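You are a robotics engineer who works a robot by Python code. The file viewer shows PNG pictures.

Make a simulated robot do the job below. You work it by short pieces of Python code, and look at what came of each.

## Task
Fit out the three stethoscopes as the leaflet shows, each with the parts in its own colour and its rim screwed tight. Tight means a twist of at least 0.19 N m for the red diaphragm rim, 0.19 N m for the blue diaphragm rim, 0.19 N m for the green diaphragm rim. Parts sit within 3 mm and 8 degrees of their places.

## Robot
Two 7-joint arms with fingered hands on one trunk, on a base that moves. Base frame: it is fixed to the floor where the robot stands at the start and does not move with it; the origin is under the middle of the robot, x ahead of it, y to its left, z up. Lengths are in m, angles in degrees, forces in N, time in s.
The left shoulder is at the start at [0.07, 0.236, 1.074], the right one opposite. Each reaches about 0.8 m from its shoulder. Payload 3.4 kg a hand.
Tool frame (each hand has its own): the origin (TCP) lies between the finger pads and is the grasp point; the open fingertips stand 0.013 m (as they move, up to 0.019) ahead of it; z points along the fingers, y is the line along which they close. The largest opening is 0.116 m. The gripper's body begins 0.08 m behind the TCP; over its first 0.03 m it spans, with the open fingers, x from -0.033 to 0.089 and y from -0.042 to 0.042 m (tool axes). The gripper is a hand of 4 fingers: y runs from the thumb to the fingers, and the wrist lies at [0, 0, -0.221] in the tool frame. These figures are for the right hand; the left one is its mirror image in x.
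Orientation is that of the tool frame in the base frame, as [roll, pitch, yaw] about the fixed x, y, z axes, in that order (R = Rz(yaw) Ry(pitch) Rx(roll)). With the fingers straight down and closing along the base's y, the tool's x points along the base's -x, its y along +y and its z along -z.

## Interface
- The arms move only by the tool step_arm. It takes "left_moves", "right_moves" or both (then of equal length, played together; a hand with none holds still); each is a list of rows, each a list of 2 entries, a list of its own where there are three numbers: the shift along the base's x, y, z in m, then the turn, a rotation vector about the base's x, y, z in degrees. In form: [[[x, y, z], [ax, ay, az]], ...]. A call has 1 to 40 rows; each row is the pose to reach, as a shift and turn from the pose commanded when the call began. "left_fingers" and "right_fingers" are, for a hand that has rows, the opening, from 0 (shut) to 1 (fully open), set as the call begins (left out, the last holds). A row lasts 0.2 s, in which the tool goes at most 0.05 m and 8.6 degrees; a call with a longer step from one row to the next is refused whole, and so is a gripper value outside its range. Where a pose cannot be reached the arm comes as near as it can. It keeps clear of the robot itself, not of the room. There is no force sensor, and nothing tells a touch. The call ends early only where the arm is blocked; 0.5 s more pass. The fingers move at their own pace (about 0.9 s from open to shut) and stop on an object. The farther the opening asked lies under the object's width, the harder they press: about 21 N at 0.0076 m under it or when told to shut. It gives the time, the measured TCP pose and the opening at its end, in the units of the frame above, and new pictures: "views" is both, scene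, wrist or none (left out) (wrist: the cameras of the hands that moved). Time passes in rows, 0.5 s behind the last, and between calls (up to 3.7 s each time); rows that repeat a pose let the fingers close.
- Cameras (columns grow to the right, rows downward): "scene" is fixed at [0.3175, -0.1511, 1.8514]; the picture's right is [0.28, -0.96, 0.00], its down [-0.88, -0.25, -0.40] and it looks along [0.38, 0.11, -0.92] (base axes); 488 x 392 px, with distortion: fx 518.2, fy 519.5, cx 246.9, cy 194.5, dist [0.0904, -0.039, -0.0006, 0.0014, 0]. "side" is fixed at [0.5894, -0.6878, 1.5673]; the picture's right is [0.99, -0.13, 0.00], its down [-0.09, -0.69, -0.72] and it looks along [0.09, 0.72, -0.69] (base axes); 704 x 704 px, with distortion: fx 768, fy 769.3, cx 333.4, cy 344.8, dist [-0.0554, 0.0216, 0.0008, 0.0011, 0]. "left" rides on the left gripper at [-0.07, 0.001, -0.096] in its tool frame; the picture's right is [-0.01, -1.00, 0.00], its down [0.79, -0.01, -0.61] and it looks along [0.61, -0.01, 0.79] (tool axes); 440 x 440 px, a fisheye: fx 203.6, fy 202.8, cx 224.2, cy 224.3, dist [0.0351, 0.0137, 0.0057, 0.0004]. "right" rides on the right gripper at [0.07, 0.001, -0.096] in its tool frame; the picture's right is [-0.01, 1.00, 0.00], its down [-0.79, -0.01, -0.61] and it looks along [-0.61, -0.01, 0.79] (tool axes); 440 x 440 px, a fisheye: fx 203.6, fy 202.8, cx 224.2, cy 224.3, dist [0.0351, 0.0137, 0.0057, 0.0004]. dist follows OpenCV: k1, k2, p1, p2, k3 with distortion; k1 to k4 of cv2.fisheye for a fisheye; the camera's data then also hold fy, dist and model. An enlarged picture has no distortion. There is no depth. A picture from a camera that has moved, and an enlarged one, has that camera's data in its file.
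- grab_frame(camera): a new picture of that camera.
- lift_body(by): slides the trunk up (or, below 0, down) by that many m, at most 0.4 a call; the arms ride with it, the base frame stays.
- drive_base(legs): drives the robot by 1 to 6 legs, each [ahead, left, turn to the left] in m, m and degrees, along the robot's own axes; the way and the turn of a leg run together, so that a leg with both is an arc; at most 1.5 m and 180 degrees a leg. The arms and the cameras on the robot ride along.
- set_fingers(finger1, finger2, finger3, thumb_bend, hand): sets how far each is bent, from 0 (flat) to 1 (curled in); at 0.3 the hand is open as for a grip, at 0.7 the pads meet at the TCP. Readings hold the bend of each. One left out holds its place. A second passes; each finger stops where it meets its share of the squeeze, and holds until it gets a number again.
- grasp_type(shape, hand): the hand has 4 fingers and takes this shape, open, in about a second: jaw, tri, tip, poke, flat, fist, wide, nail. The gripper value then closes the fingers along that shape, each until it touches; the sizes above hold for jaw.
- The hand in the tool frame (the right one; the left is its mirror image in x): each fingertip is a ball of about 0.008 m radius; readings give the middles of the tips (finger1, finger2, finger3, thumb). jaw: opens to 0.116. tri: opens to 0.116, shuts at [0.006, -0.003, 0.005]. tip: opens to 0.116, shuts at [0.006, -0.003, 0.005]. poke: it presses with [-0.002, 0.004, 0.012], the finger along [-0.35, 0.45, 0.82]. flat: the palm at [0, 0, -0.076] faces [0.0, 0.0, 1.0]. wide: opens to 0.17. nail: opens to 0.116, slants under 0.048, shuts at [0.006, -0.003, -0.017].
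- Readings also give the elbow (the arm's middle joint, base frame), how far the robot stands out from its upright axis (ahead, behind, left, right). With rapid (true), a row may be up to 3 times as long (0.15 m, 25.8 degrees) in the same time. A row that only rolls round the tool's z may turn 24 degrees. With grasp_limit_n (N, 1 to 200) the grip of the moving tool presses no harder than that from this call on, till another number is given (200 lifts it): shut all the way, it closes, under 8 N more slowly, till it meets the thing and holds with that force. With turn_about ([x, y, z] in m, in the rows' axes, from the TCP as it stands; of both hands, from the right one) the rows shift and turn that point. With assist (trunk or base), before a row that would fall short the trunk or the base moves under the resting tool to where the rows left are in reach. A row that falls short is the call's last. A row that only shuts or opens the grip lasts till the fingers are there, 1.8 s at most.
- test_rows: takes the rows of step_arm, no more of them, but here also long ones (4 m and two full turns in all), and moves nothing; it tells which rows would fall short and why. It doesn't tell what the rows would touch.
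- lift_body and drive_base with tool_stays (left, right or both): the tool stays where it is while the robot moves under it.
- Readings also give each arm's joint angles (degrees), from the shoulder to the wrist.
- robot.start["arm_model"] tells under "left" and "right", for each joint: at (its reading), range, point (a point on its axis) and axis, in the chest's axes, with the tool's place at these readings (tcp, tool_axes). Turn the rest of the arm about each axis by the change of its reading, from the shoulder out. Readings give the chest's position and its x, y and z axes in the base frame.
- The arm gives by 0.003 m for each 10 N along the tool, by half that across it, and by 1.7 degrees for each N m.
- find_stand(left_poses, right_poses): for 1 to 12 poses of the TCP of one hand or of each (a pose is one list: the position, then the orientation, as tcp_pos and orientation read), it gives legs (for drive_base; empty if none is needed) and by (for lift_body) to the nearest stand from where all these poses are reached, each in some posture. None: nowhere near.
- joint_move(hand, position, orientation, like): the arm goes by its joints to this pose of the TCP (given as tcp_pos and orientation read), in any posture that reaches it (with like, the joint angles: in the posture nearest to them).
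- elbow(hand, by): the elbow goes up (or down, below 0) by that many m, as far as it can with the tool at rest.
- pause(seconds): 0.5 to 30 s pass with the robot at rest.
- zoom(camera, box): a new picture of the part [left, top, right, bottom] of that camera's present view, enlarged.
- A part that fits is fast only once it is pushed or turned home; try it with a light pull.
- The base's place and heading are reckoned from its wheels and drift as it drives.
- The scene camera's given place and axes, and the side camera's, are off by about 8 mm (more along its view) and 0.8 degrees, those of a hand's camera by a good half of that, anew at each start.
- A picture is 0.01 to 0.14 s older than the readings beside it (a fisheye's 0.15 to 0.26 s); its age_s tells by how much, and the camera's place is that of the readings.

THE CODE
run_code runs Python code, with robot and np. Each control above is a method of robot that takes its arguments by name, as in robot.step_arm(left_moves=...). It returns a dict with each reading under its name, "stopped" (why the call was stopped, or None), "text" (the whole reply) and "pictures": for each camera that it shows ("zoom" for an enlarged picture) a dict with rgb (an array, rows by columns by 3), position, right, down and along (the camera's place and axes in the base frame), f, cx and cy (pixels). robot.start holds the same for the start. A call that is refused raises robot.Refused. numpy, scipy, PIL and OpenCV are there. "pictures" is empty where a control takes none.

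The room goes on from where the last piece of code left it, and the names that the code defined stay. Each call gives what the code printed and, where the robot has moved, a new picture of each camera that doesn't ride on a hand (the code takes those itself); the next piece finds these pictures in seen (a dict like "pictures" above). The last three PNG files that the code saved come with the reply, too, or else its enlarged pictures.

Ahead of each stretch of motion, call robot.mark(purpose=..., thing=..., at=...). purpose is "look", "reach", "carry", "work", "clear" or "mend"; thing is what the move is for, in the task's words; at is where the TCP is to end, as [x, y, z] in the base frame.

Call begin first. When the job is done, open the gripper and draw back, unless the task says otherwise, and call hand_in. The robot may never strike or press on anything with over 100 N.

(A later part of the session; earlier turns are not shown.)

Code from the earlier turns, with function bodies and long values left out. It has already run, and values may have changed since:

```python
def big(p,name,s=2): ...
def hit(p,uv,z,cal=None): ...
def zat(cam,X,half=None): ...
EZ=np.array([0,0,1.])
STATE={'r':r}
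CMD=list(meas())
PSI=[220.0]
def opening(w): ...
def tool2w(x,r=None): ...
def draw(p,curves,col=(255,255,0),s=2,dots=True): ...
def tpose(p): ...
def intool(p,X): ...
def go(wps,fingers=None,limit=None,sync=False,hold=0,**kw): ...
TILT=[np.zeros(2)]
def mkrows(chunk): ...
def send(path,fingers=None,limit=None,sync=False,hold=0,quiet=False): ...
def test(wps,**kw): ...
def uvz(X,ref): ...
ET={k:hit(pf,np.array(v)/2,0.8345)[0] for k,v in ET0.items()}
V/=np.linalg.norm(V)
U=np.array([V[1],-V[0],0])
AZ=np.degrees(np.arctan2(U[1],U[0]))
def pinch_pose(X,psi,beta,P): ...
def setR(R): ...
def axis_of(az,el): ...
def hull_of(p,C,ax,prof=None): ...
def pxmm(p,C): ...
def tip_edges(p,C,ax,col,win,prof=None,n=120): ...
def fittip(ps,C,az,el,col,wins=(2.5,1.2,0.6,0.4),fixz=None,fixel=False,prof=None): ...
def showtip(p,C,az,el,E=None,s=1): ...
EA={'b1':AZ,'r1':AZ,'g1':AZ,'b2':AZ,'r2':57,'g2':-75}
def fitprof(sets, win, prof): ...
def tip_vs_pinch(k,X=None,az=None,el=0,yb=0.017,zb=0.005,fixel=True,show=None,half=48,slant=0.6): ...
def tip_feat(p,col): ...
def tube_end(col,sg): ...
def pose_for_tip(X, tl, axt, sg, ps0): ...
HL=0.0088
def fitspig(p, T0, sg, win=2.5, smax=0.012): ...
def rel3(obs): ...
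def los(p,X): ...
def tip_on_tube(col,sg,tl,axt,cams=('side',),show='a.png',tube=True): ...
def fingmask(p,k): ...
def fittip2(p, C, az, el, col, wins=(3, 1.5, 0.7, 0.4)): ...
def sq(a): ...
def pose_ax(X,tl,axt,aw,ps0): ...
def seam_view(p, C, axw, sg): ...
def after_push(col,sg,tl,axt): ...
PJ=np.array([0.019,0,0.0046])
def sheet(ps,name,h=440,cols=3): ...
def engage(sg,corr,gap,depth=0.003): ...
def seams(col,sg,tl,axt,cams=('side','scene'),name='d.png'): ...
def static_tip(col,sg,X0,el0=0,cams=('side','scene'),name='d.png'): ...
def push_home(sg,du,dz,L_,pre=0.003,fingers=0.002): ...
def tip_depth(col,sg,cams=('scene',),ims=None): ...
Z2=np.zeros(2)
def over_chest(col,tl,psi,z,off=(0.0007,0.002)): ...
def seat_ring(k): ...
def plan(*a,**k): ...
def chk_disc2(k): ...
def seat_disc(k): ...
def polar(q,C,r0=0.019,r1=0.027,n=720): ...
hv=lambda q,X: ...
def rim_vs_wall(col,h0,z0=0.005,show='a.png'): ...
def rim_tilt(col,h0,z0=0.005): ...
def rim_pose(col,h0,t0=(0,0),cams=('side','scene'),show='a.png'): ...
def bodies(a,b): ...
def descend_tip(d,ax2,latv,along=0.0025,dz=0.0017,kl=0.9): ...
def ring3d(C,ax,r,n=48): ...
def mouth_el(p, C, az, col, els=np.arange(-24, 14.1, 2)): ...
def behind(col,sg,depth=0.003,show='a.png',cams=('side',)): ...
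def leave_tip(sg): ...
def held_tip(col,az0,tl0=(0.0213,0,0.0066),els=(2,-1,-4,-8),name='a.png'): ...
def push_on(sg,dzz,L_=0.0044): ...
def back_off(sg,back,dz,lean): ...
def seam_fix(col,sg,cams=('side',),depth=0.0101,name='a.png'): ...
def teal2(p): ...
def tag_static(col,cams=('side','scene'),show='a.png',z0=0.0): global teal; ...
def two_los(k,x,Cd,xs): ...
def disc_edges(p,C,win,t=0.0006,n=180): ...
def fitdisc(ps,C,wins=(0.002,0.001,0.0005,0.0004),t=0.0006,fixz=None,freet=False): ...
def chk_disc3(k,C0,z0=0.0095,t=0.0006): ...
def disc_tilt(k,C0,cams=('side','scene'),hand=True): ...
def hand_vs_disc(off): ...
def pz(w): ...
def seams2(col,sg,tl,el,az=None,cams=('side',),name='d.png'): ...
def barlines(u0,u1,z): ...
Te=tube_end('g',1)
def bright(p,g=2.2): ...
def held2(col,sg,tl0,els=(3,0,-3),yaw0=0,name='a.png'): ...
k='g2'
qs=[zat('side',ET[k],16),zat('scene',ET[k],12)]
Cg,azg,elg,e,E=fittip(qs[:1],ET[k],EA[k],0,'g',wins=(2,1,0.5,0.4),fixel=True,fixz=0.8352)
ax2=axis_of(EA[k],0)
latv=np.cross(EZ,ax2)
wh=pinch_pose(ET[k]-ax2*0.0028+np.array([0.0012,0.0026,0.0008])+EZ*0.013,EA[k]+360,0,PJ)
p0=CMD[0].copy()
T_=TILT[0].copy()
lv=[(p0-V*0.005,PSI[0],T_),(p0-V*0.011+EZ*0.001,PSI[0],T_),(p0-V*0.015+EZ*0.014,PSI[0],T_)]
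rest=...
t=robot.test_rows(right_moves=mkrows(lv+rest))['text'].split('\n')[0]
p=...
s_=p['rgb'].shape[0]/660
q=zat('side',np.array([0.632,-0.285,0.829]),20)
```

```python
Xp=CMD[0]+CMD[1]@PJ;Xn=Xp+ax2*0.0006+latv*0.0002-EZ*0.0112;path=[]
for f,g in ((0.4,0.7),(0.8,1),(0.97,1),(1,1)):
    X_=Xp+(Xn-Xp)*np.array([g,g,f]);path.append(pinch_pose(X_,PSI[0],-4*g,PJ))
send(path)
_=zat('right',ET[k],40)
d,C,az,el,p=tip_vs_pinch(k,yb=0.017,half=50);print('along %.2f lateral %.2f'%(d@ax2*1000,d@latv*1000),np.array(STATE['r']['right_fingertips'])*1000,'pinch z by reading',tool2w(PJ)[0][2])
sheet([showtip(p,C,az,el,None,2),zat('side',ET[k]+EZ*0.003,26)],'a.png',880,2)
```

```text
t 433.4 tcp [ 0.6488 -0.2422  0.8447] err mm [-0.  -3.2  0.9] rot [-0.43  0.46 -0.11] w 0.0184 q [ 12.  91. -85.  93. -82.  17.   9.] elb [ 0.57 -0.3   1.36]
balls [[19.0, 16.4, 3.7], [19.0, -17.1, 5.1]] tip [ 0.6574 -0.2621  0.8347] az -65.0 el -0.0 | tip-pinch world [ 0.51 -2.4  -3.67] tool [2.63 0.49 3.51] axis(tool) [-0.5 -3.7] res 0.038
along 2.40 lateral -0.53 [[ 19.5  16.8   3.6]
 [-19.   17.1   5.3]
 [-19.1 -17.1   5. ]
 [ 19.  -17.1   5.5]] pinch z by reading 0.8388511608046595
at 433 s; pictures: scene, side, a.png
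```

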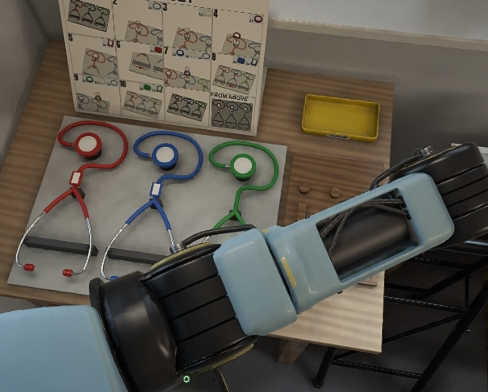

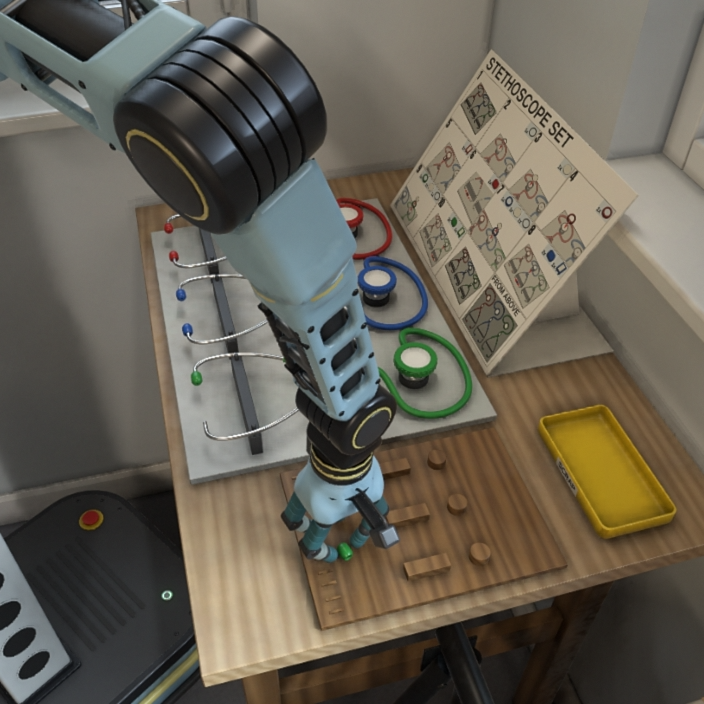

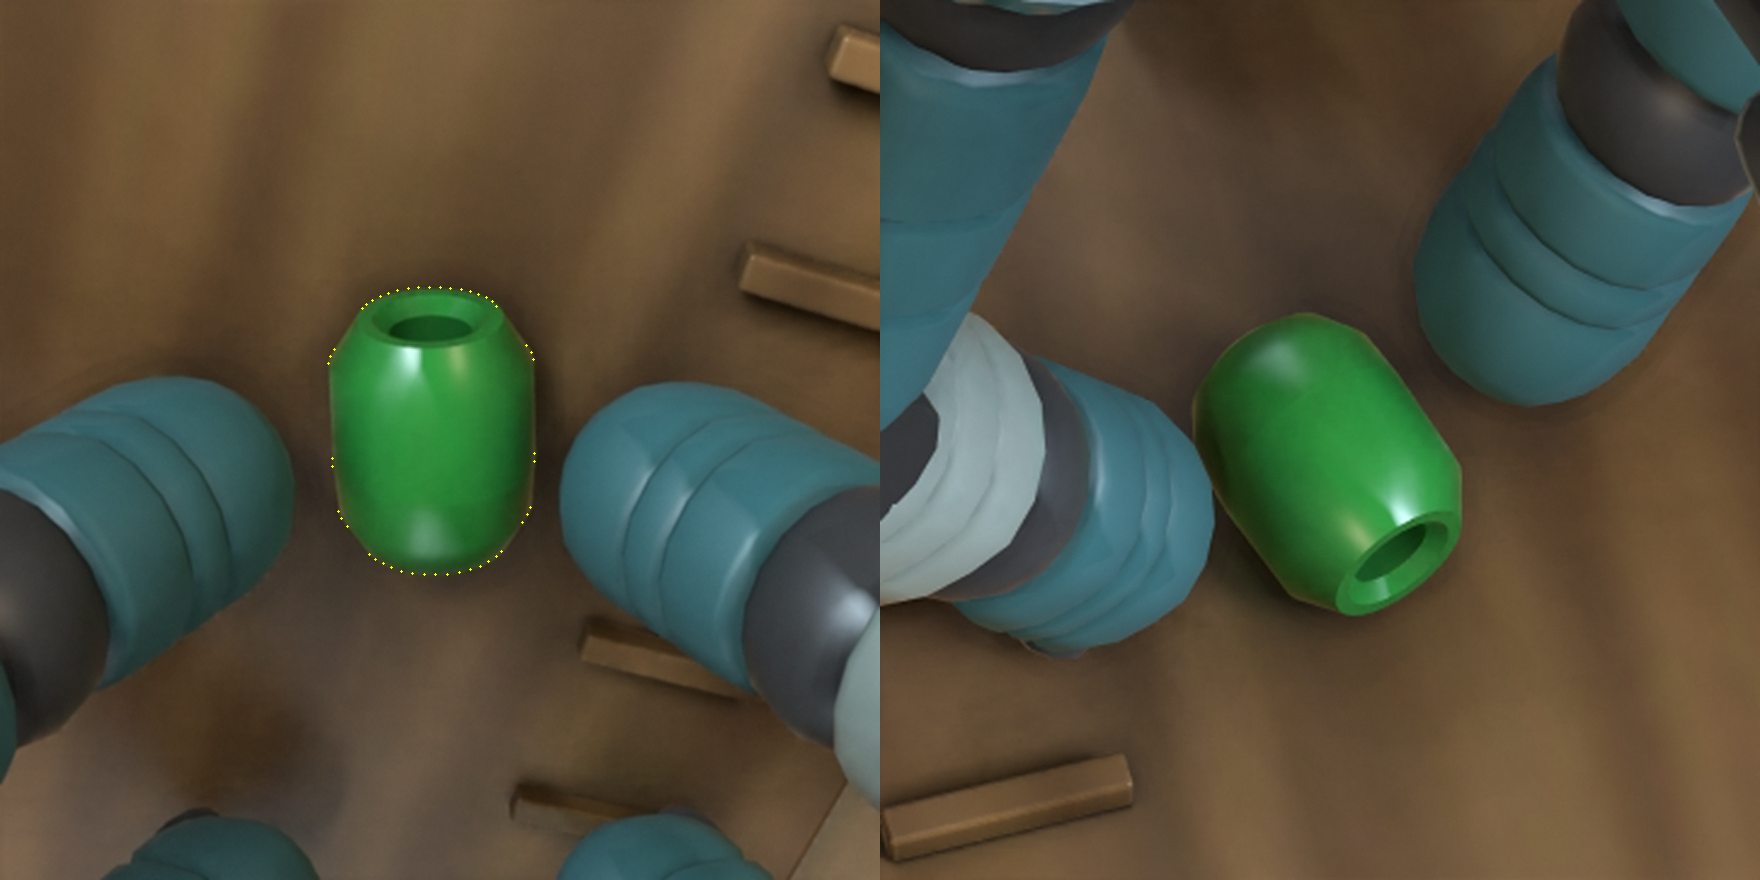

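```python
p0=CMD[0].copy();dv=-EZ*0.0019-latv*0.0004+ax2*0.0003
send([(p0+dv,PSI[0]),(p0+dv,PSI[0])],fingers=opening(0.009),limit=4)
_=zat('right',ET[k],40)
d,C,az,el,p=tip_vs_pinch(k,yb=0.0137,half=40);print('along %.2f lateral %.2f'%(d@ax2*1000,d@latv*1000),np.array(STATE['r']['right_fingertips'])*1000,'pinch z by reading',tool2w(PJ)[0][2])
sheet([showtip(p,C,az,el,None,2),zat('side',ET[k]+EZ*0.003,30)],'a.png',880,2)
```

```text
t 434.7 tcp [ 0.6444 -0.2429  0.844 ] err mm [-4.2 -3.4  2.1] rot [-0.47  0.55 -0.2 ] w 0.0115 q [ 12.  91. -86.  92. -82.  16.   8.] elb [ 0.57 -0.3   1.36]
balls [[19.0, 13.5, 3.1], [19.0, -11.8, 4.1]] tip [ 0.6536 -0.2629  0.8363] az -65.2 el -0.0 | tip-pinch world [ 0.82 -2.21 -3.92] tool [2.61 0.12 3.76] axis(tool) [-0.6 -3.9] res 0.021
along 2.35 lateral -0.17 [[ 19.2  12.7   4.2]
 [-17.6   6.9   2.9]
 [-19.2  -7.2   3.2]
 [ 18.7 -12.1   4. ]] pinch z by reading 0.8381512516830635
at 435 s; pictures: scene, side, a.png
```

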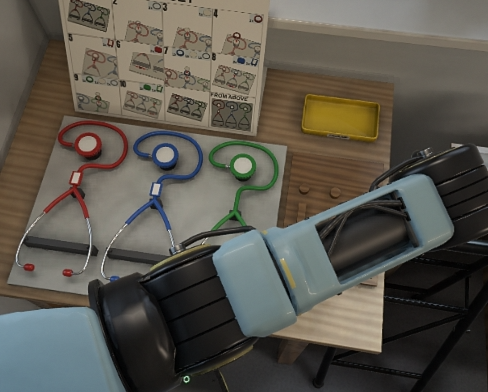

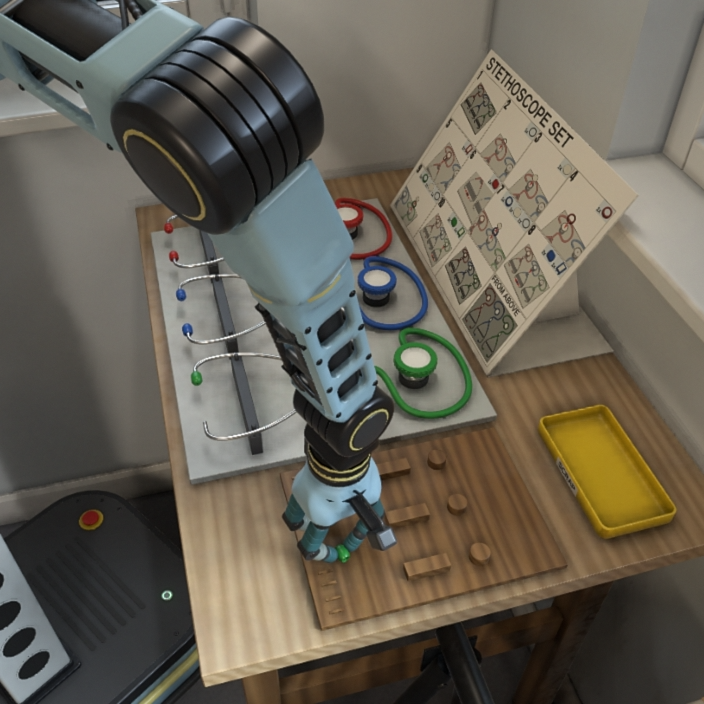

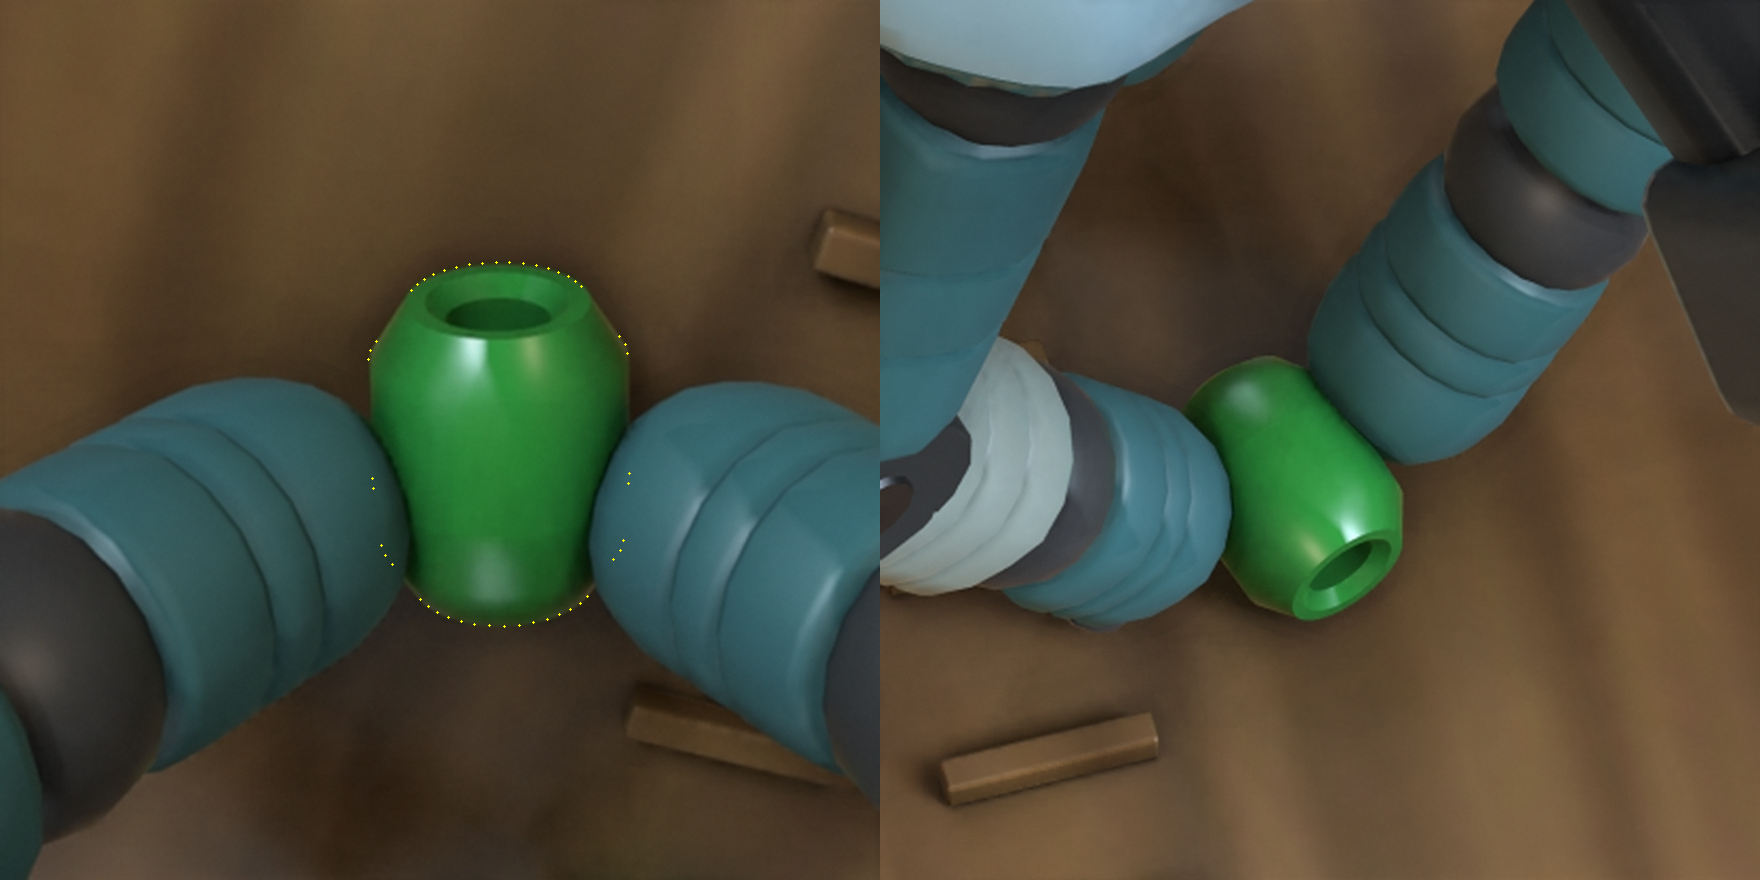

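```python
p0=CMD[0].copy()
robot.mark(purpose="mend",thing="second green ear tip",at=[float(v) for v in p0+latv*0.008+EZ*0.0018])
send([(p0+EZ*0.0045-latv*0.001,PSI[0]),(p0+EZ*0.0065+latv*0.003,PSI[0]),(p0+EZ*0.0055+latv*0.0075,PSI[0]),(p0+EZ*0.0026+latv*0.008,PSI[0]),(p0+EZ*0.0018+latv*0.008,PSI[0])],limit=1.5)
X=tool2w([0.0216,0,0.0068])[0];_=zat('right',X,40)
d,C,az,el,p=tip_vs_pinch(k,X=X,yb=0.0137,half=40);print('along %.2f lateral %.2f'%(d@ax2*1000,d@latv*1000),np.array(STATE['r']['right_fingertips'])*1000,'pinch z by reading',tool2w(PJ)[0][2],intool(p,C)*1000)
sheet([showtip(p,C,az,el,None,2),zat('side',X+EZ*0.003,30)],'a.png',880,2)
```

```text
t 436.0 tcp [ 0.6555 -0.2386  0.8437] err mm [-0.4 -2.5  0. ] rot [-0.03  0.31 -0.23] w 0.0102 q [ 13.  90. -85.  92. -81.  17.   7.] elb [ 0.57 -0.3   1.35]
balls [[19.0, 13.6, 3.7], [19.0, -12.5, 5.0]] tip [ 0.6634 -0.2576  0.8347] az -65.0 el -0.0 | tip-pinch world [ 0.5  -2.23 -2.9 ] tool [2.43 0.45 2.73] axis(tool) [-0.5 -4. ] res 0.020
along 2.24 lateral -0.47 [[ 19.3  14.5   4. ]
 [-18.6  10.    3.9]
 [-19.8  -9.9   4.1]
 [ 18.7 -12.1   4. ]] pinch z by reading 0.8377533838504854 [21.4342  0.9693  7.0557]
at 436 s; pictures: scene, side, a.png
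```

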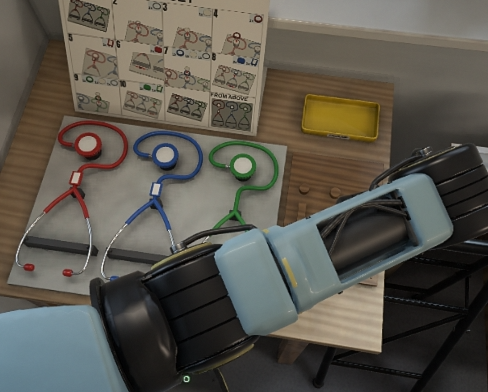

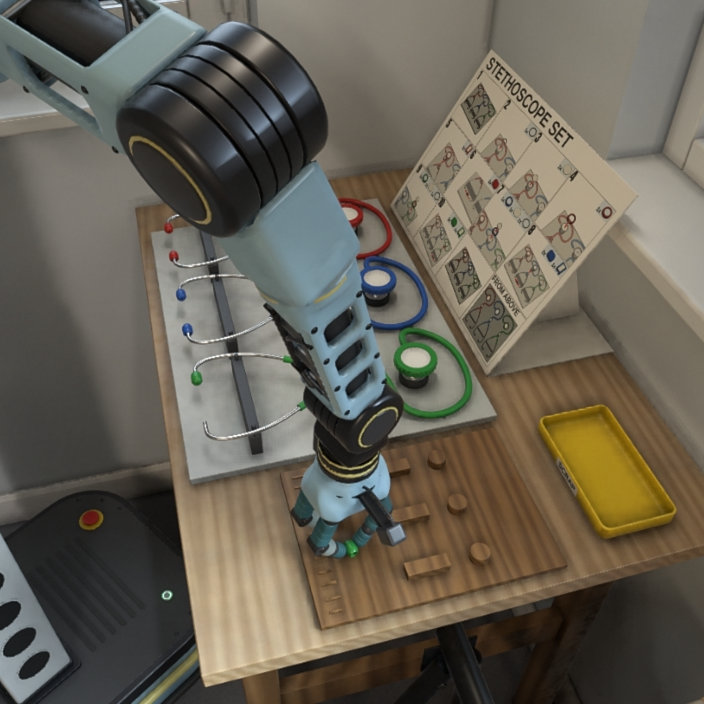

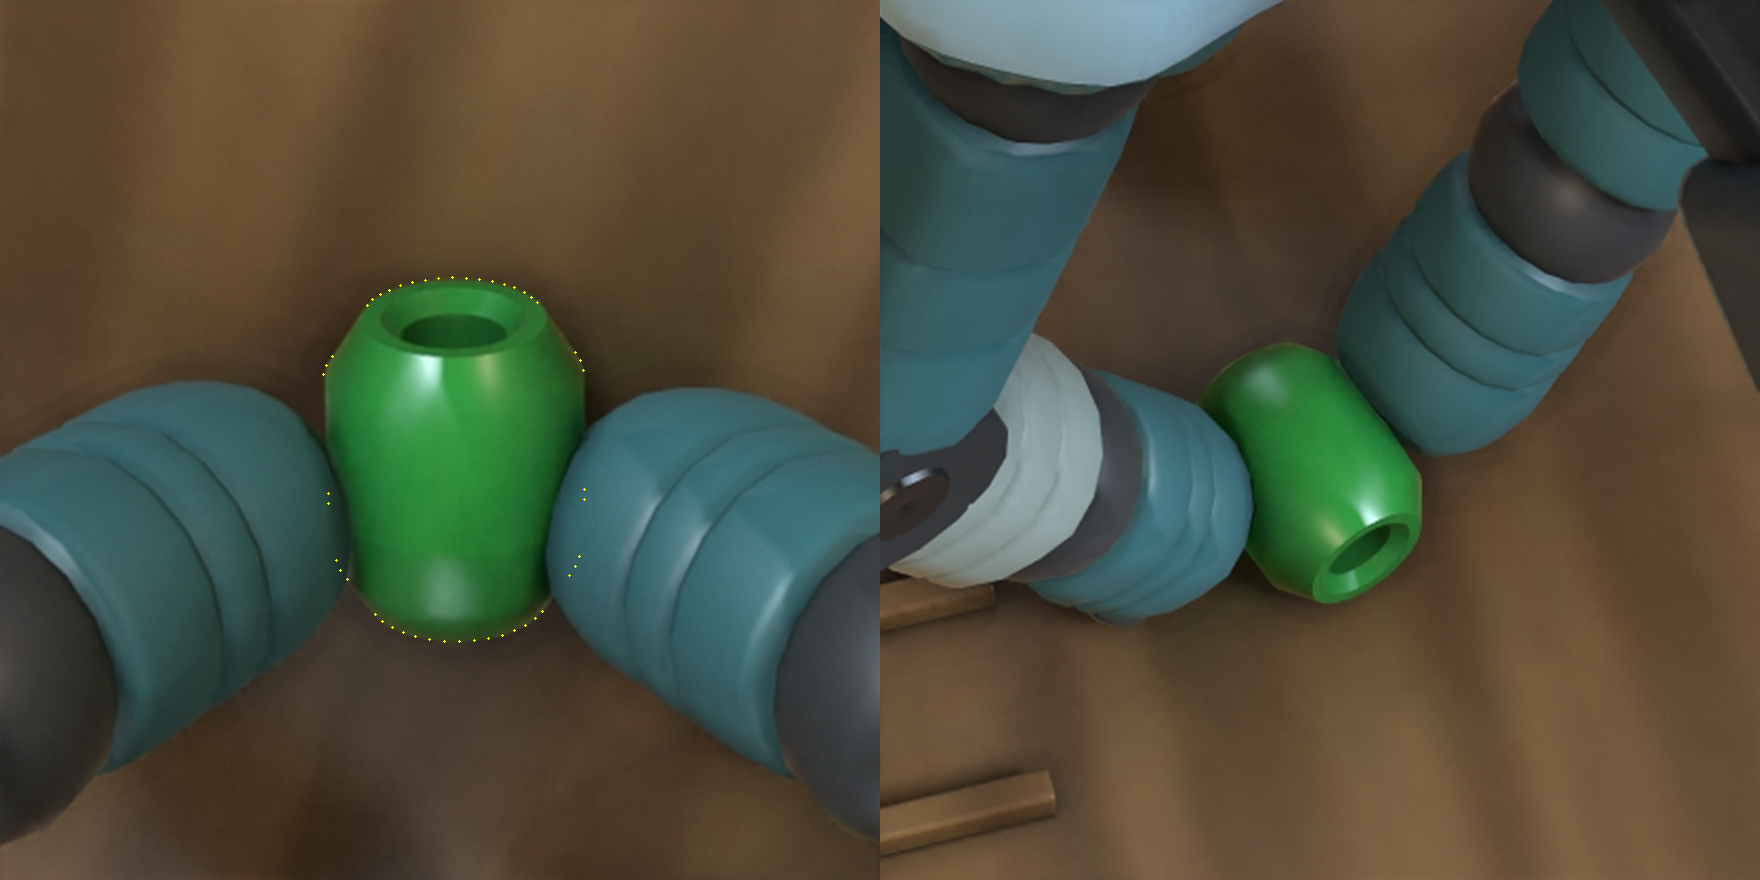

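```python
tl=np.array([0.0214,0.0006,0.0067]);axt=axis_of(az,0)@tpose(p)[1];sg=-1;Te=tube_end('g',sg)
OFFT2=np.array([0.0011,0.0027,0.0011])
wp=pose_ax(Te-sg*V*(HL+0.0035)+OFFT2,tl,axt,sg*V,277);print(wp)
p0=CMD[0].copy();T_=TILT[0].copy();pre=[(p0-EZ*0.0017,PSI[0],T_),(p0-EZ*0.0017,PSI[0],T_),(p0+EZ*0.005,PSI[0],T_)]
rest=plan([(p0+[-0.004,0.006,0.075],PSI[0]-2,T_),(wp[0]+[0.001,-0.002,0.05],wp[1],wp[2]),wp],pre[-1][0],PSI[0],vend=0.008)
print([np.round(f[0],3).tolist() for f in rest])
t=robot.test_rows(right_moves=mkrows(pre+rest))['text'].split('\n')[0];print(t)
robot.mark(purpose="carry",thing="second green ear tip",at=[float(v) for v in wp[0]])
if t.startswith('every row'):
    send(pre+rest,limit=1.2)
    _=zat('right',Te,40)
    HT=held_tip('g',AZ-90,tl,els=(3,0,-3,-6),name='b.png')
    tl,axt=HT[0]
    x,tl_,axt_,C,p=tip_on_tube('g',sg,tl,axt,cams=('side',),show='d.png')
```

```text
(array([ 0.5105, -0.0504,  0.8772]), np.float64(276.82660250858873), array([3.9936, 0.4781]))
[[0.655, -0.235, 0.864], [0.653, -0.232, 0.894], [0.635, -0.209, 0.92], [0.609, -0.176, 0.921], [0.583, -0.143, 0.923], [0.557, -0.11, 0.924], [0.533, -0.08, 0.926], [0.516, -0.057, 0.92], [0.511, -0.051, 0.9], [0.511, -0.051, 0.885], [0.511, -0.05, 0.878], [0.511, -0.05, 0.877]]
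every row is in reach
t 439.5 tcp [ 0.5108 -0.0534  0.8753] err mm [ 0.3 -3.  -1.9] rot [ 0.02  0.5  -0.19] w 0.0099 q [  19.   80.  -89.  128. -154.   47.  106.] elb [ 0.58 -0.28  1.31]
3 [21.44  0.32  8.92] -84.6 0.053
0 [21.35  0.32  9.14] -84.4 0.036
-3 [21.34  0.37  9.15] -83.7 0.025
-6 [21.34  0.38  9.21] -83.5 0.02
[[ 18.7  12.6   4.5]
 [-18.8  11.3   3.5]
 [-18.8 -11.3   4.1]
 [ 19.2 -13.1   4.5]]
tip in tool [21.17  0.36  9.68] axis(tool) [-0.4  1.8] world yaw -0.4 el -5.8 res 0.030 | tip-tube end (nominal) [ 0.32 11.58 -3.54]
   right tube [-0.53 -1.55 -0.66] score 0.91 tube-socket [-0.78 -4.38  3.76]
   side tip-tube end (nominal) [ 0.86 12.79 -2.47] res 0.061 n 75
   side tube [-0.01 -0.07 -0.06] score 0.90 tube-socket [-0.8  -4.1   3.29]
tube - socket (u,v,z) [-0.78 -4.25  3.45] [0.01, 0.01]
at 439 s; pictures: scene, side, b.png, d.png
```

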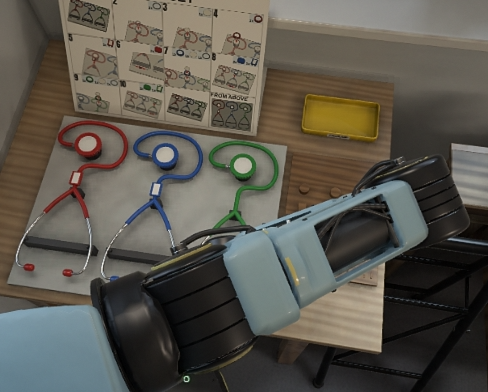

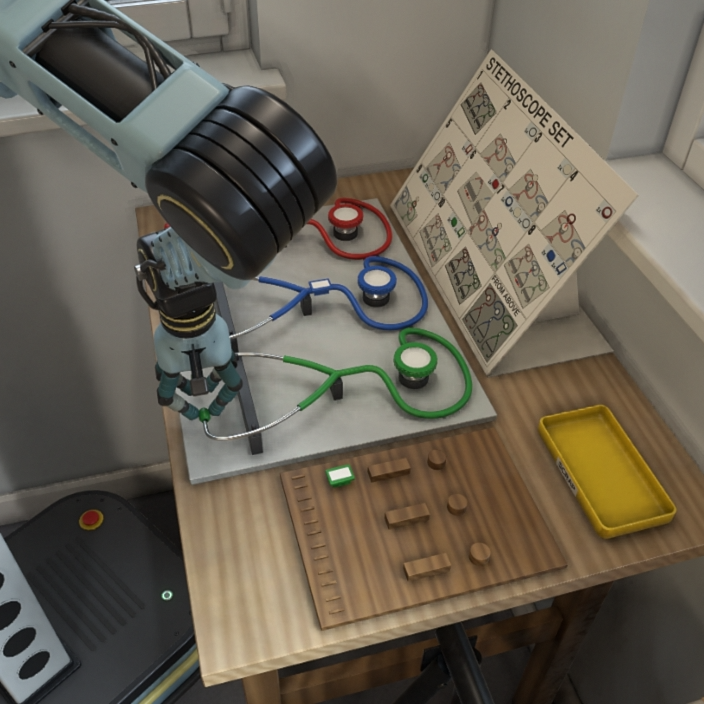

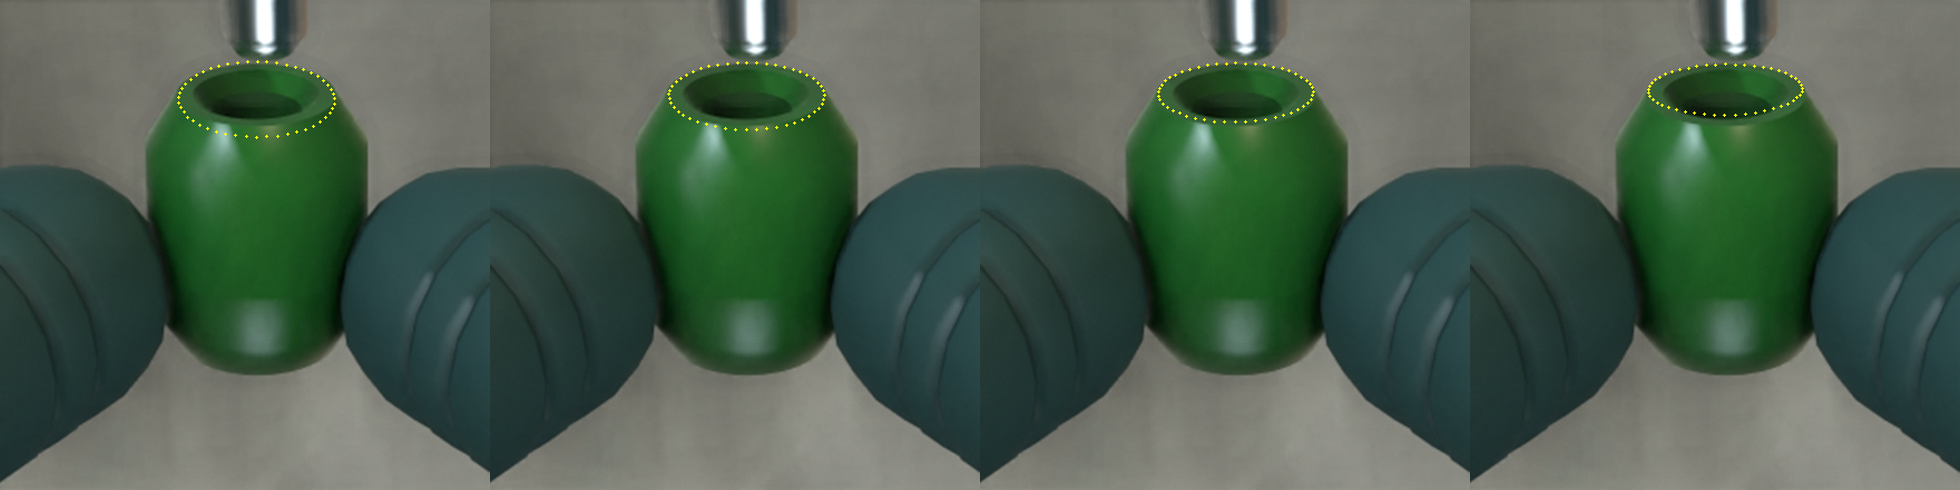

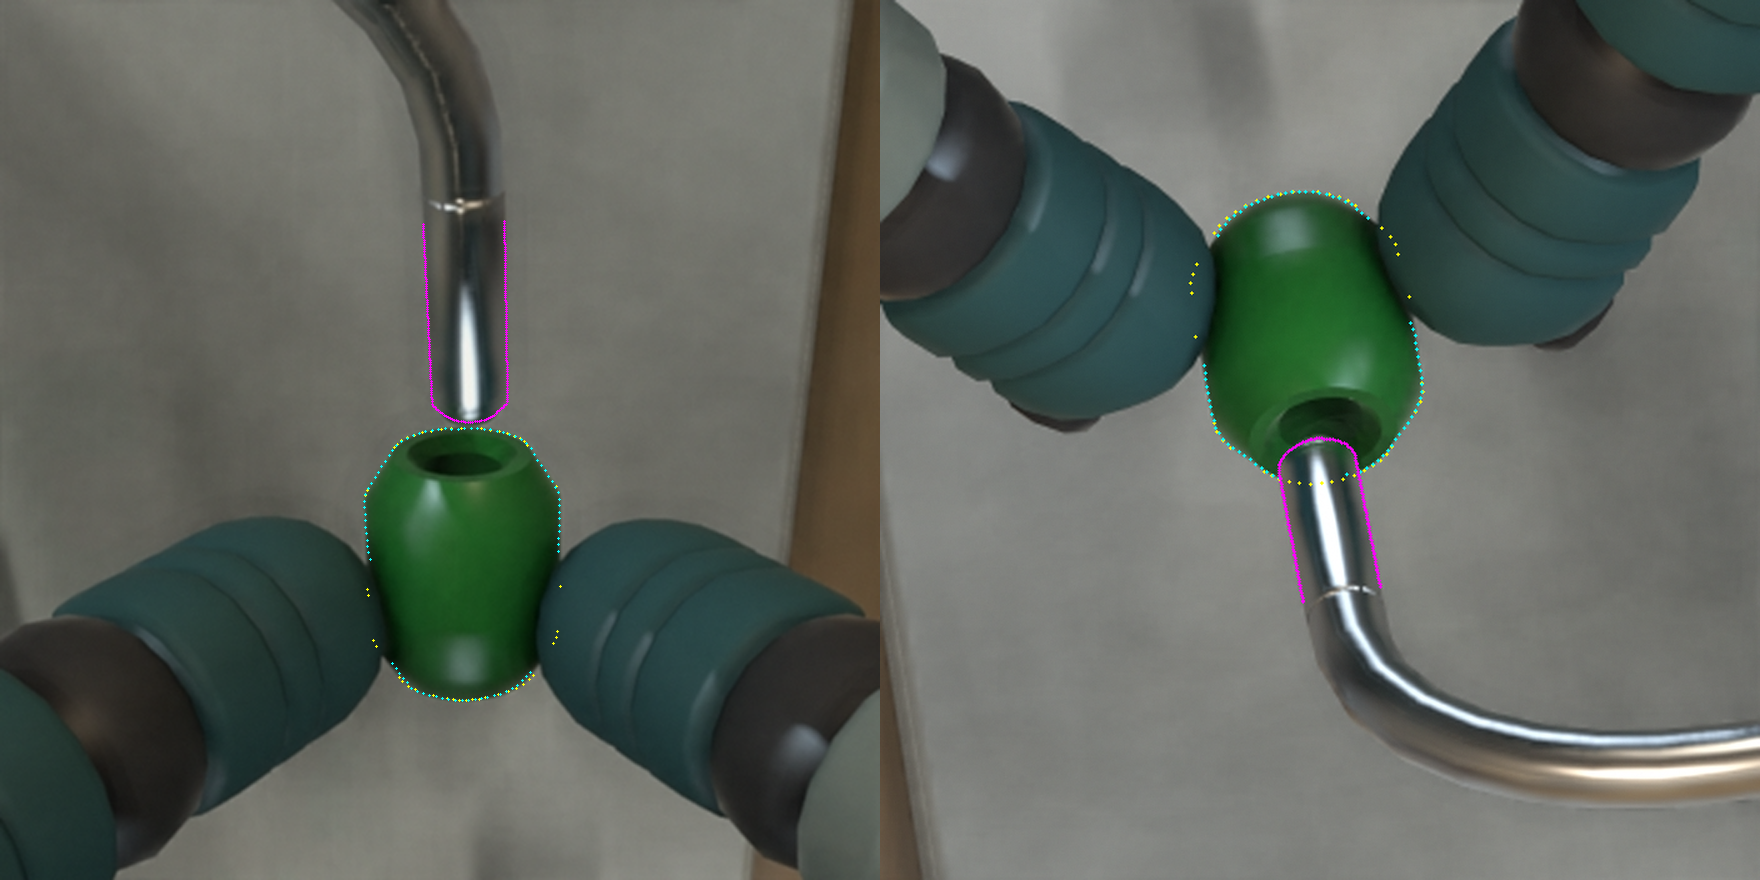

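```python
robot.mark(purpose="work",thing="second green ear tip",at=[float(v) for v in CMD[0]-V*0.007+EZ*0.0038])
p0=CMD[0].copy();corr=-U*0.0007+EZ*0.0038
send([(p0+corr*0.85-V*0.0005,PSI[0]),(p0+corr-V*0.0026,PSI[0]),(p0+corr-V*0.0052,PSI[0]),(p0+corr-V*0.0076,PSI[0])],limit=2)
print(np.array(STATE['r']['right_fingertips'])*1000)
_=zat('right',Te,40)
def held3(col,sg,tl0,els=(3,0,-3),yaw0=0,name='a.png',g=1.0):
    Te=tube_end(col,sg);X=tool2w(tl0)[0];pr=zat('right',X+sg*V*0.005,36);pr=bright(pr,g) if g!=1 else pr;ps=zat('side',X+sg*V*0.005,16);ims=[];ims2=[];out={}
    for el0 in els:
        C_,az_,el_,e,E=fittip([pr],X,AZ+90*sg+yaw0,el0,col,wins=(2.2,1.2,0.7,0.4),fixel=True);ax=axis_of(az_,el_)
        Cq,_,_,e2,E2=fittip2(ps,C_,az_,el0,col);out[el0]=(intool(pr,C_),C_,Cq,az_,e,e2)
        print(el0,(intool(pr,C_)*1000).round(2),round((az_-AZ-90*sg+180)%360-180,1),round(e,3),uvz(C_,Te).round(2),uvz(Cq,Te).round(2),round(e2,3))
        ims.append(draw(pr,[ring3d(C_+ax*HL,ax,0.00464)],s=1));ims2.append(draw(ps,[ring3d(Cq+ax*HL,ax,0.00464)],s=1))
    b=min(out,key=lambda k_:out[k_][4]+out[k_][5]*0.5);_,C_,Cq,az_,_,_=out[b];ax=axis_of(az_,b);print('seam views for el',b)
    sheet(ims+[seam_view(pr,C_,ax,sg)]+ims2+[seam_view(ps,Cq,ax,sg)],name,490,len(els)+1);return out
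H2=held3('g',-1,np.array([0.0200,0.0003,0.0094]))
```

```text
t 440.8 tcp [ 0.5097 -0.0597  0.8807] err mm [-1.1 -1.7 -0.3] rot [ 0.02  0.5  -0.19] w 0.0081 q [  19.   82.  -89.  129. -154.   46.  106.] elb [ 0.58 -0.28  1.31]
[[ 19.   12.2   4.9]
 [-18.8  12.    3.8]
 [-18.8 -11.9   3.8]
 [ 19.2 -13.1   4.5]]
3 [12.37 -1.45 26.99] -3.4 0.1 [  0.76  16.72 -15.82] [ -0.43  15.74 -16.69] 0.121
0 [17.28 -1.75 15.56] -23.7 0.105 [ 1.04 11.01 -4.77] [ 2.11  9.54 -6.07] 0.111
-3 [19.6  -1.2  11.69] -6.3 0.096 [ 0.48  8.43 -1.07] [-0.77  8.79 -0.77] 0.1
seam views for el -3
at 441 s; pictures: scene, side, a.png
```

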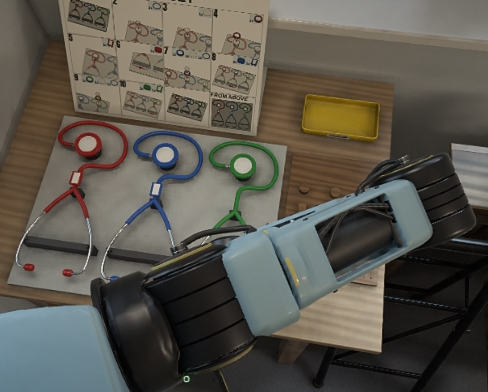

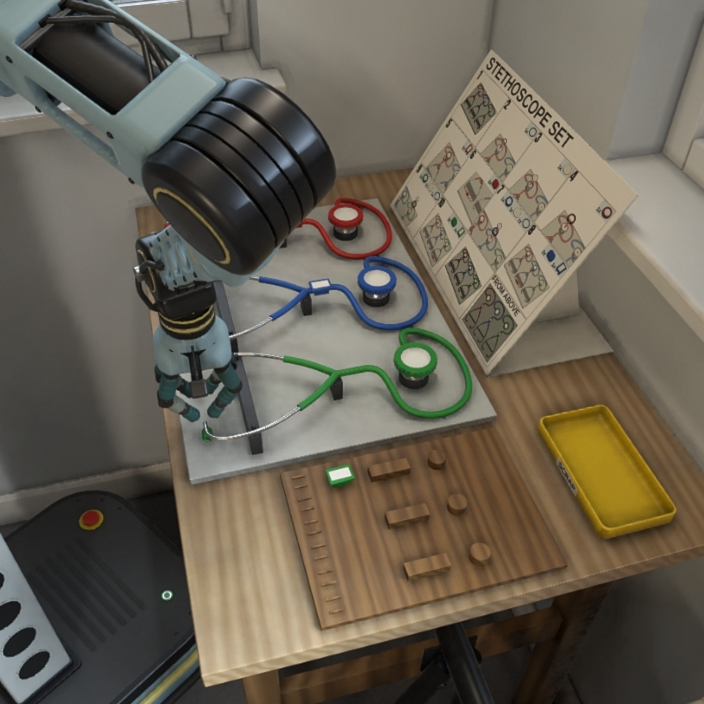

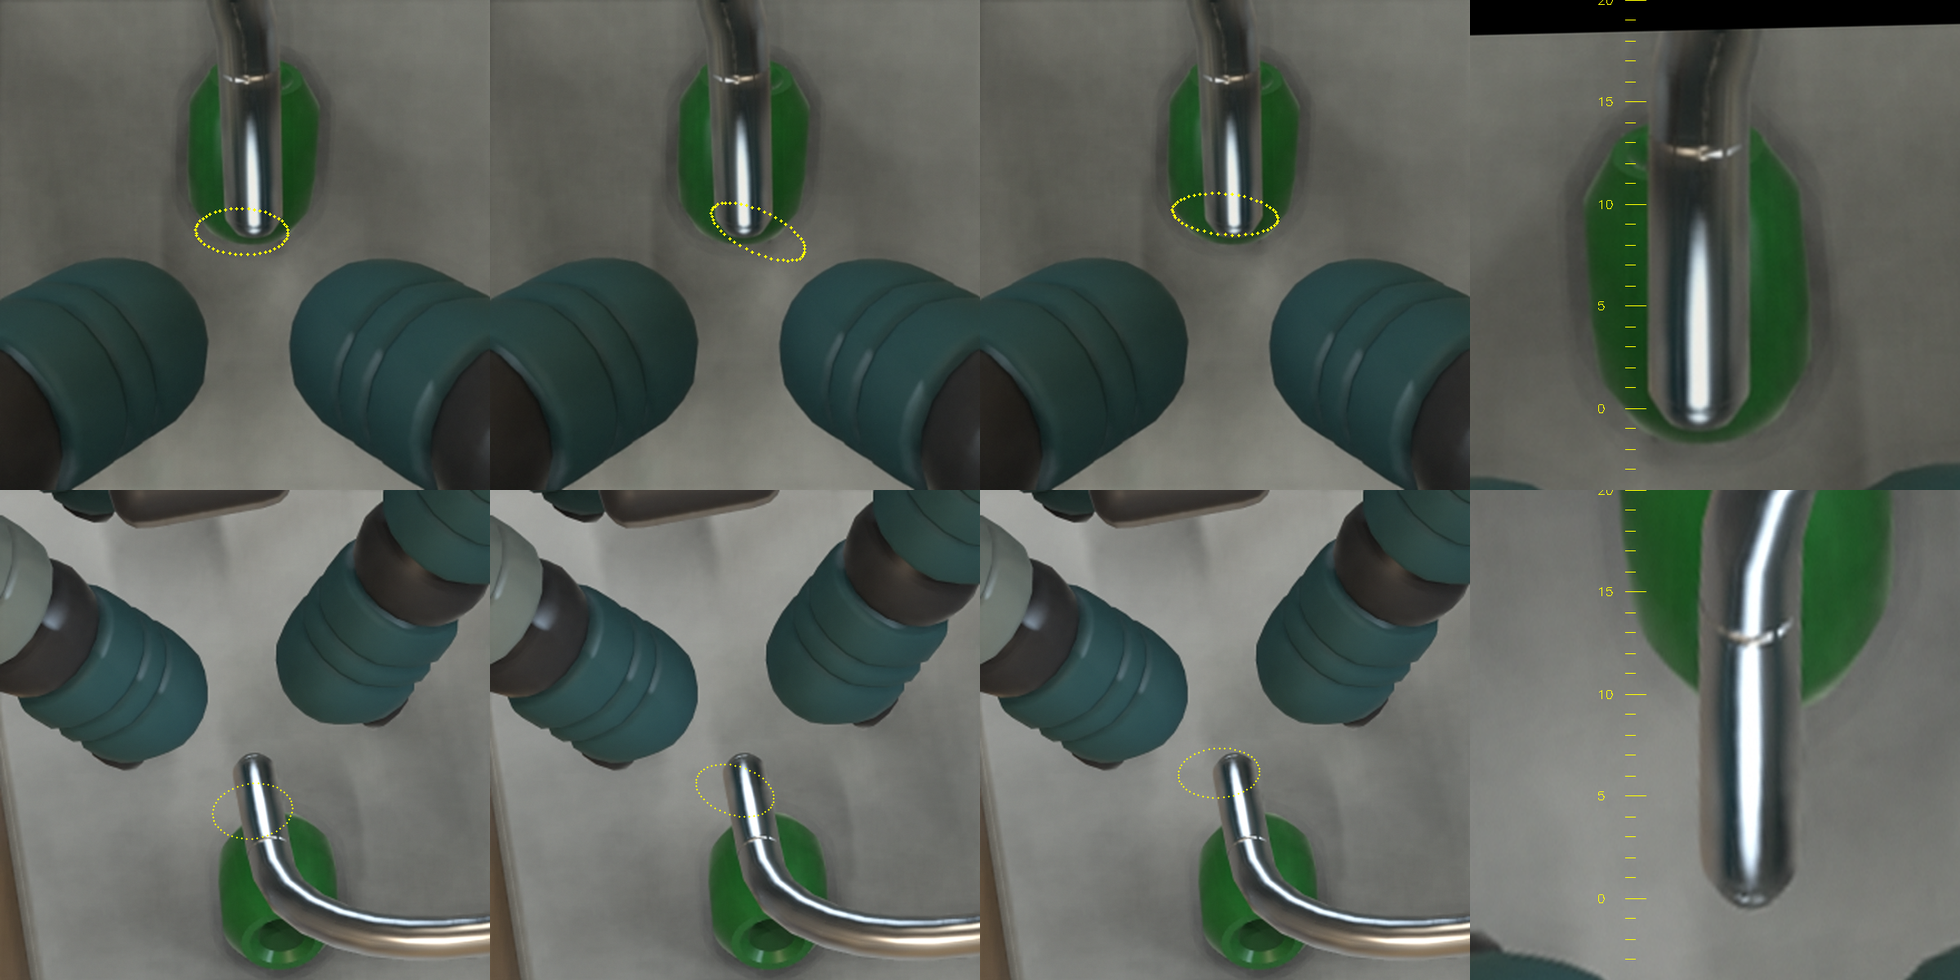

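```python
X0=Te+V*0.010-EZ*0.033
ps=zat('side',X0,18);pr=zat('right',X0,24)
C,az,el,e,E=fittip([ps,pr],X0,AZ-90,0,'g',wins=(4,2.5,1.5,0.8,0.4),fixel=True);print(C,uvz(C,Te).round(2),az-AZ+90,e)
ims=[showtip(ps,C,az,el,E[0],1),showtip(pr,C,az,el,E[1],2)]
ps2=zat('side',X0,70);ims.append(ps2)
sheet(ims,'a.png',660,3)
```

```text
[ 0.5122 -0.0779  0.8357] [  0.4    8.23 -32.26] -4.927973315765399 0.06543024095924371
at 441 s; pictures: a.png
```

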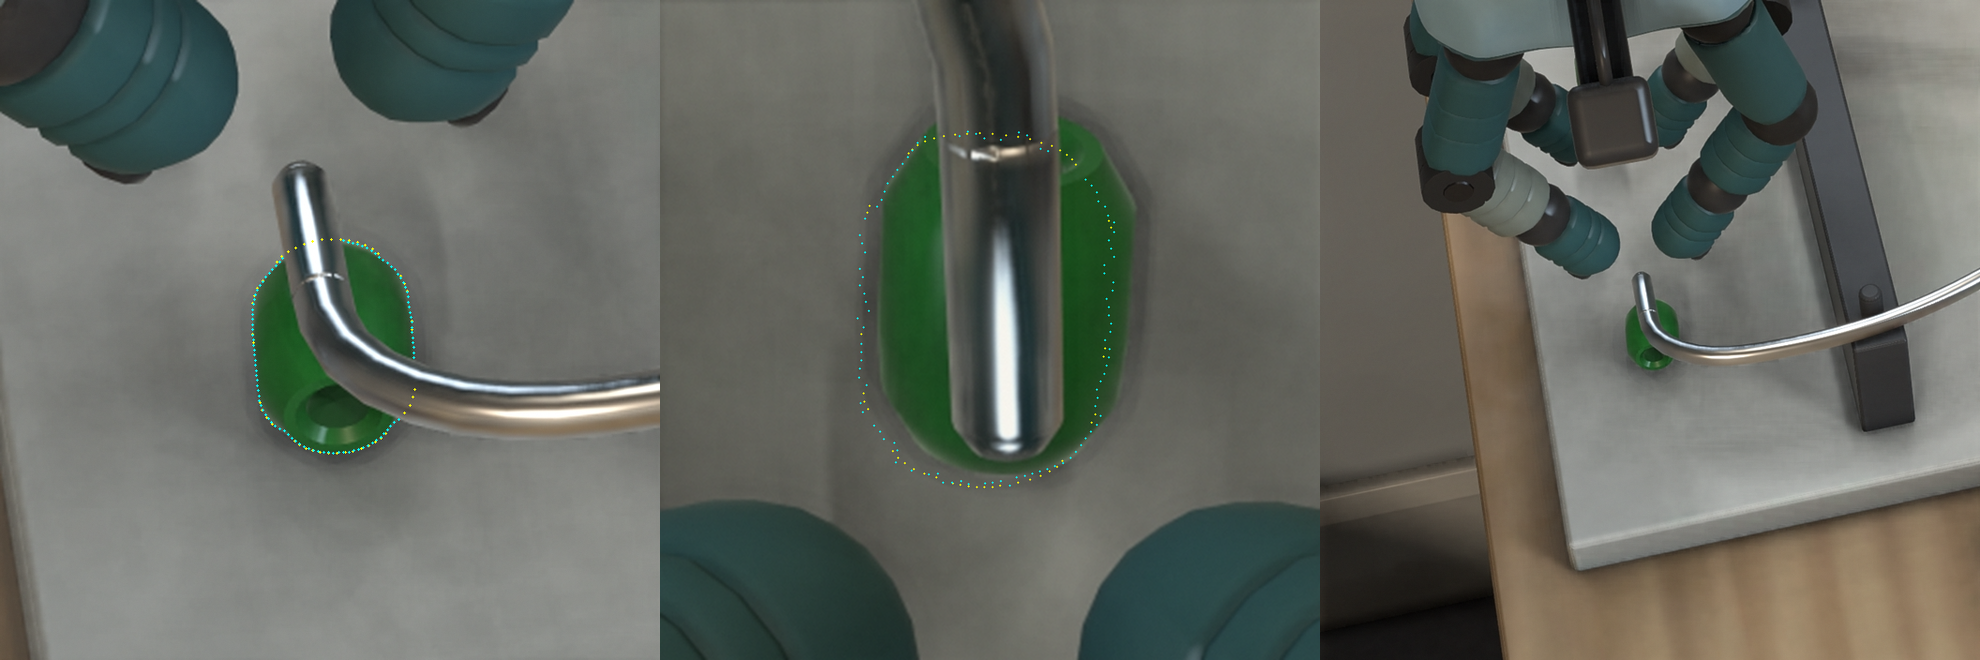

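```python
CF=C.copy();AZF=az
Xg=CF+V*0.0026-U*0.0110;Xg[2]=CF[2]+0.0016
OFFM=np.array([0.0008,0.0022,0.0009])
wg=pinch_pose(Xg+OFFM,278.5,-4,PJ);wh=(wg[0]+EZ*0.011,wg[1],wg[2])
robot.mark(purpose="mend",thing="second green ear tip",at=[float(v) for v in wg[0]])
wps=[(wh[0]+EZ*0.016,wh[1],wh[2]),wh]
if test(wps,vend=0.006,acc=0.008,blend=0.008):
    go(wps,fingers=opening(0.038),limit=4,vend=0.006,acc=0.008,blend=0.008)
    _=zat('right',CF,40)
    d,C,az,el,p=tip_vs_pinch('g2',X=CF,az=AZF,yb=0.027,half=72);print('tip - pinch',uvz(d,0).round(2),np.array(STATE['r']['right_fingertips'])*1000)
    ps=zat('side',CF+U*0.02+EZ*0.025+V*0.01,48)
    sheet([showtip(p,C,az,el,None,2),draw(ps,barlines(0.0485,0.0618,0.8655),s=1)],'a.png',950,2)
```

```text
5 every row is in reach
t 442.3 tcp [ 0.4998 -0.0581  0.8541] err mm [ 0.8 -2.  -1. ] rot [ 0.04  0.41 -0.37] w 0.0376 q [  17.   77.  -90.  124. -158.   46.  107.] elb [ 0.58 -0.27  1.29]
balls [[19.0, 27.0, 4.3], [19.0, -27.5, 5.0]] tip [ 0.5142 -0.0818  0.8395] az -88.1 el -0.0 | tip-pinch world [10.76 -5.49 -8.58] tool [ 7.56 -9.93  7.98] axis(tool) [ 6.3 -4.1] res 0.039
tip - pinch [ 9.97 -6.82 -8.58] [[ 19.2  26.6   4.9]
 [-19.1  26.8   4.7]
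 [-19.5 -26.6   5.4]
 [ 18.9 -27.7   5.8]]
at 442 s; pictures: scene, side, a.png
```

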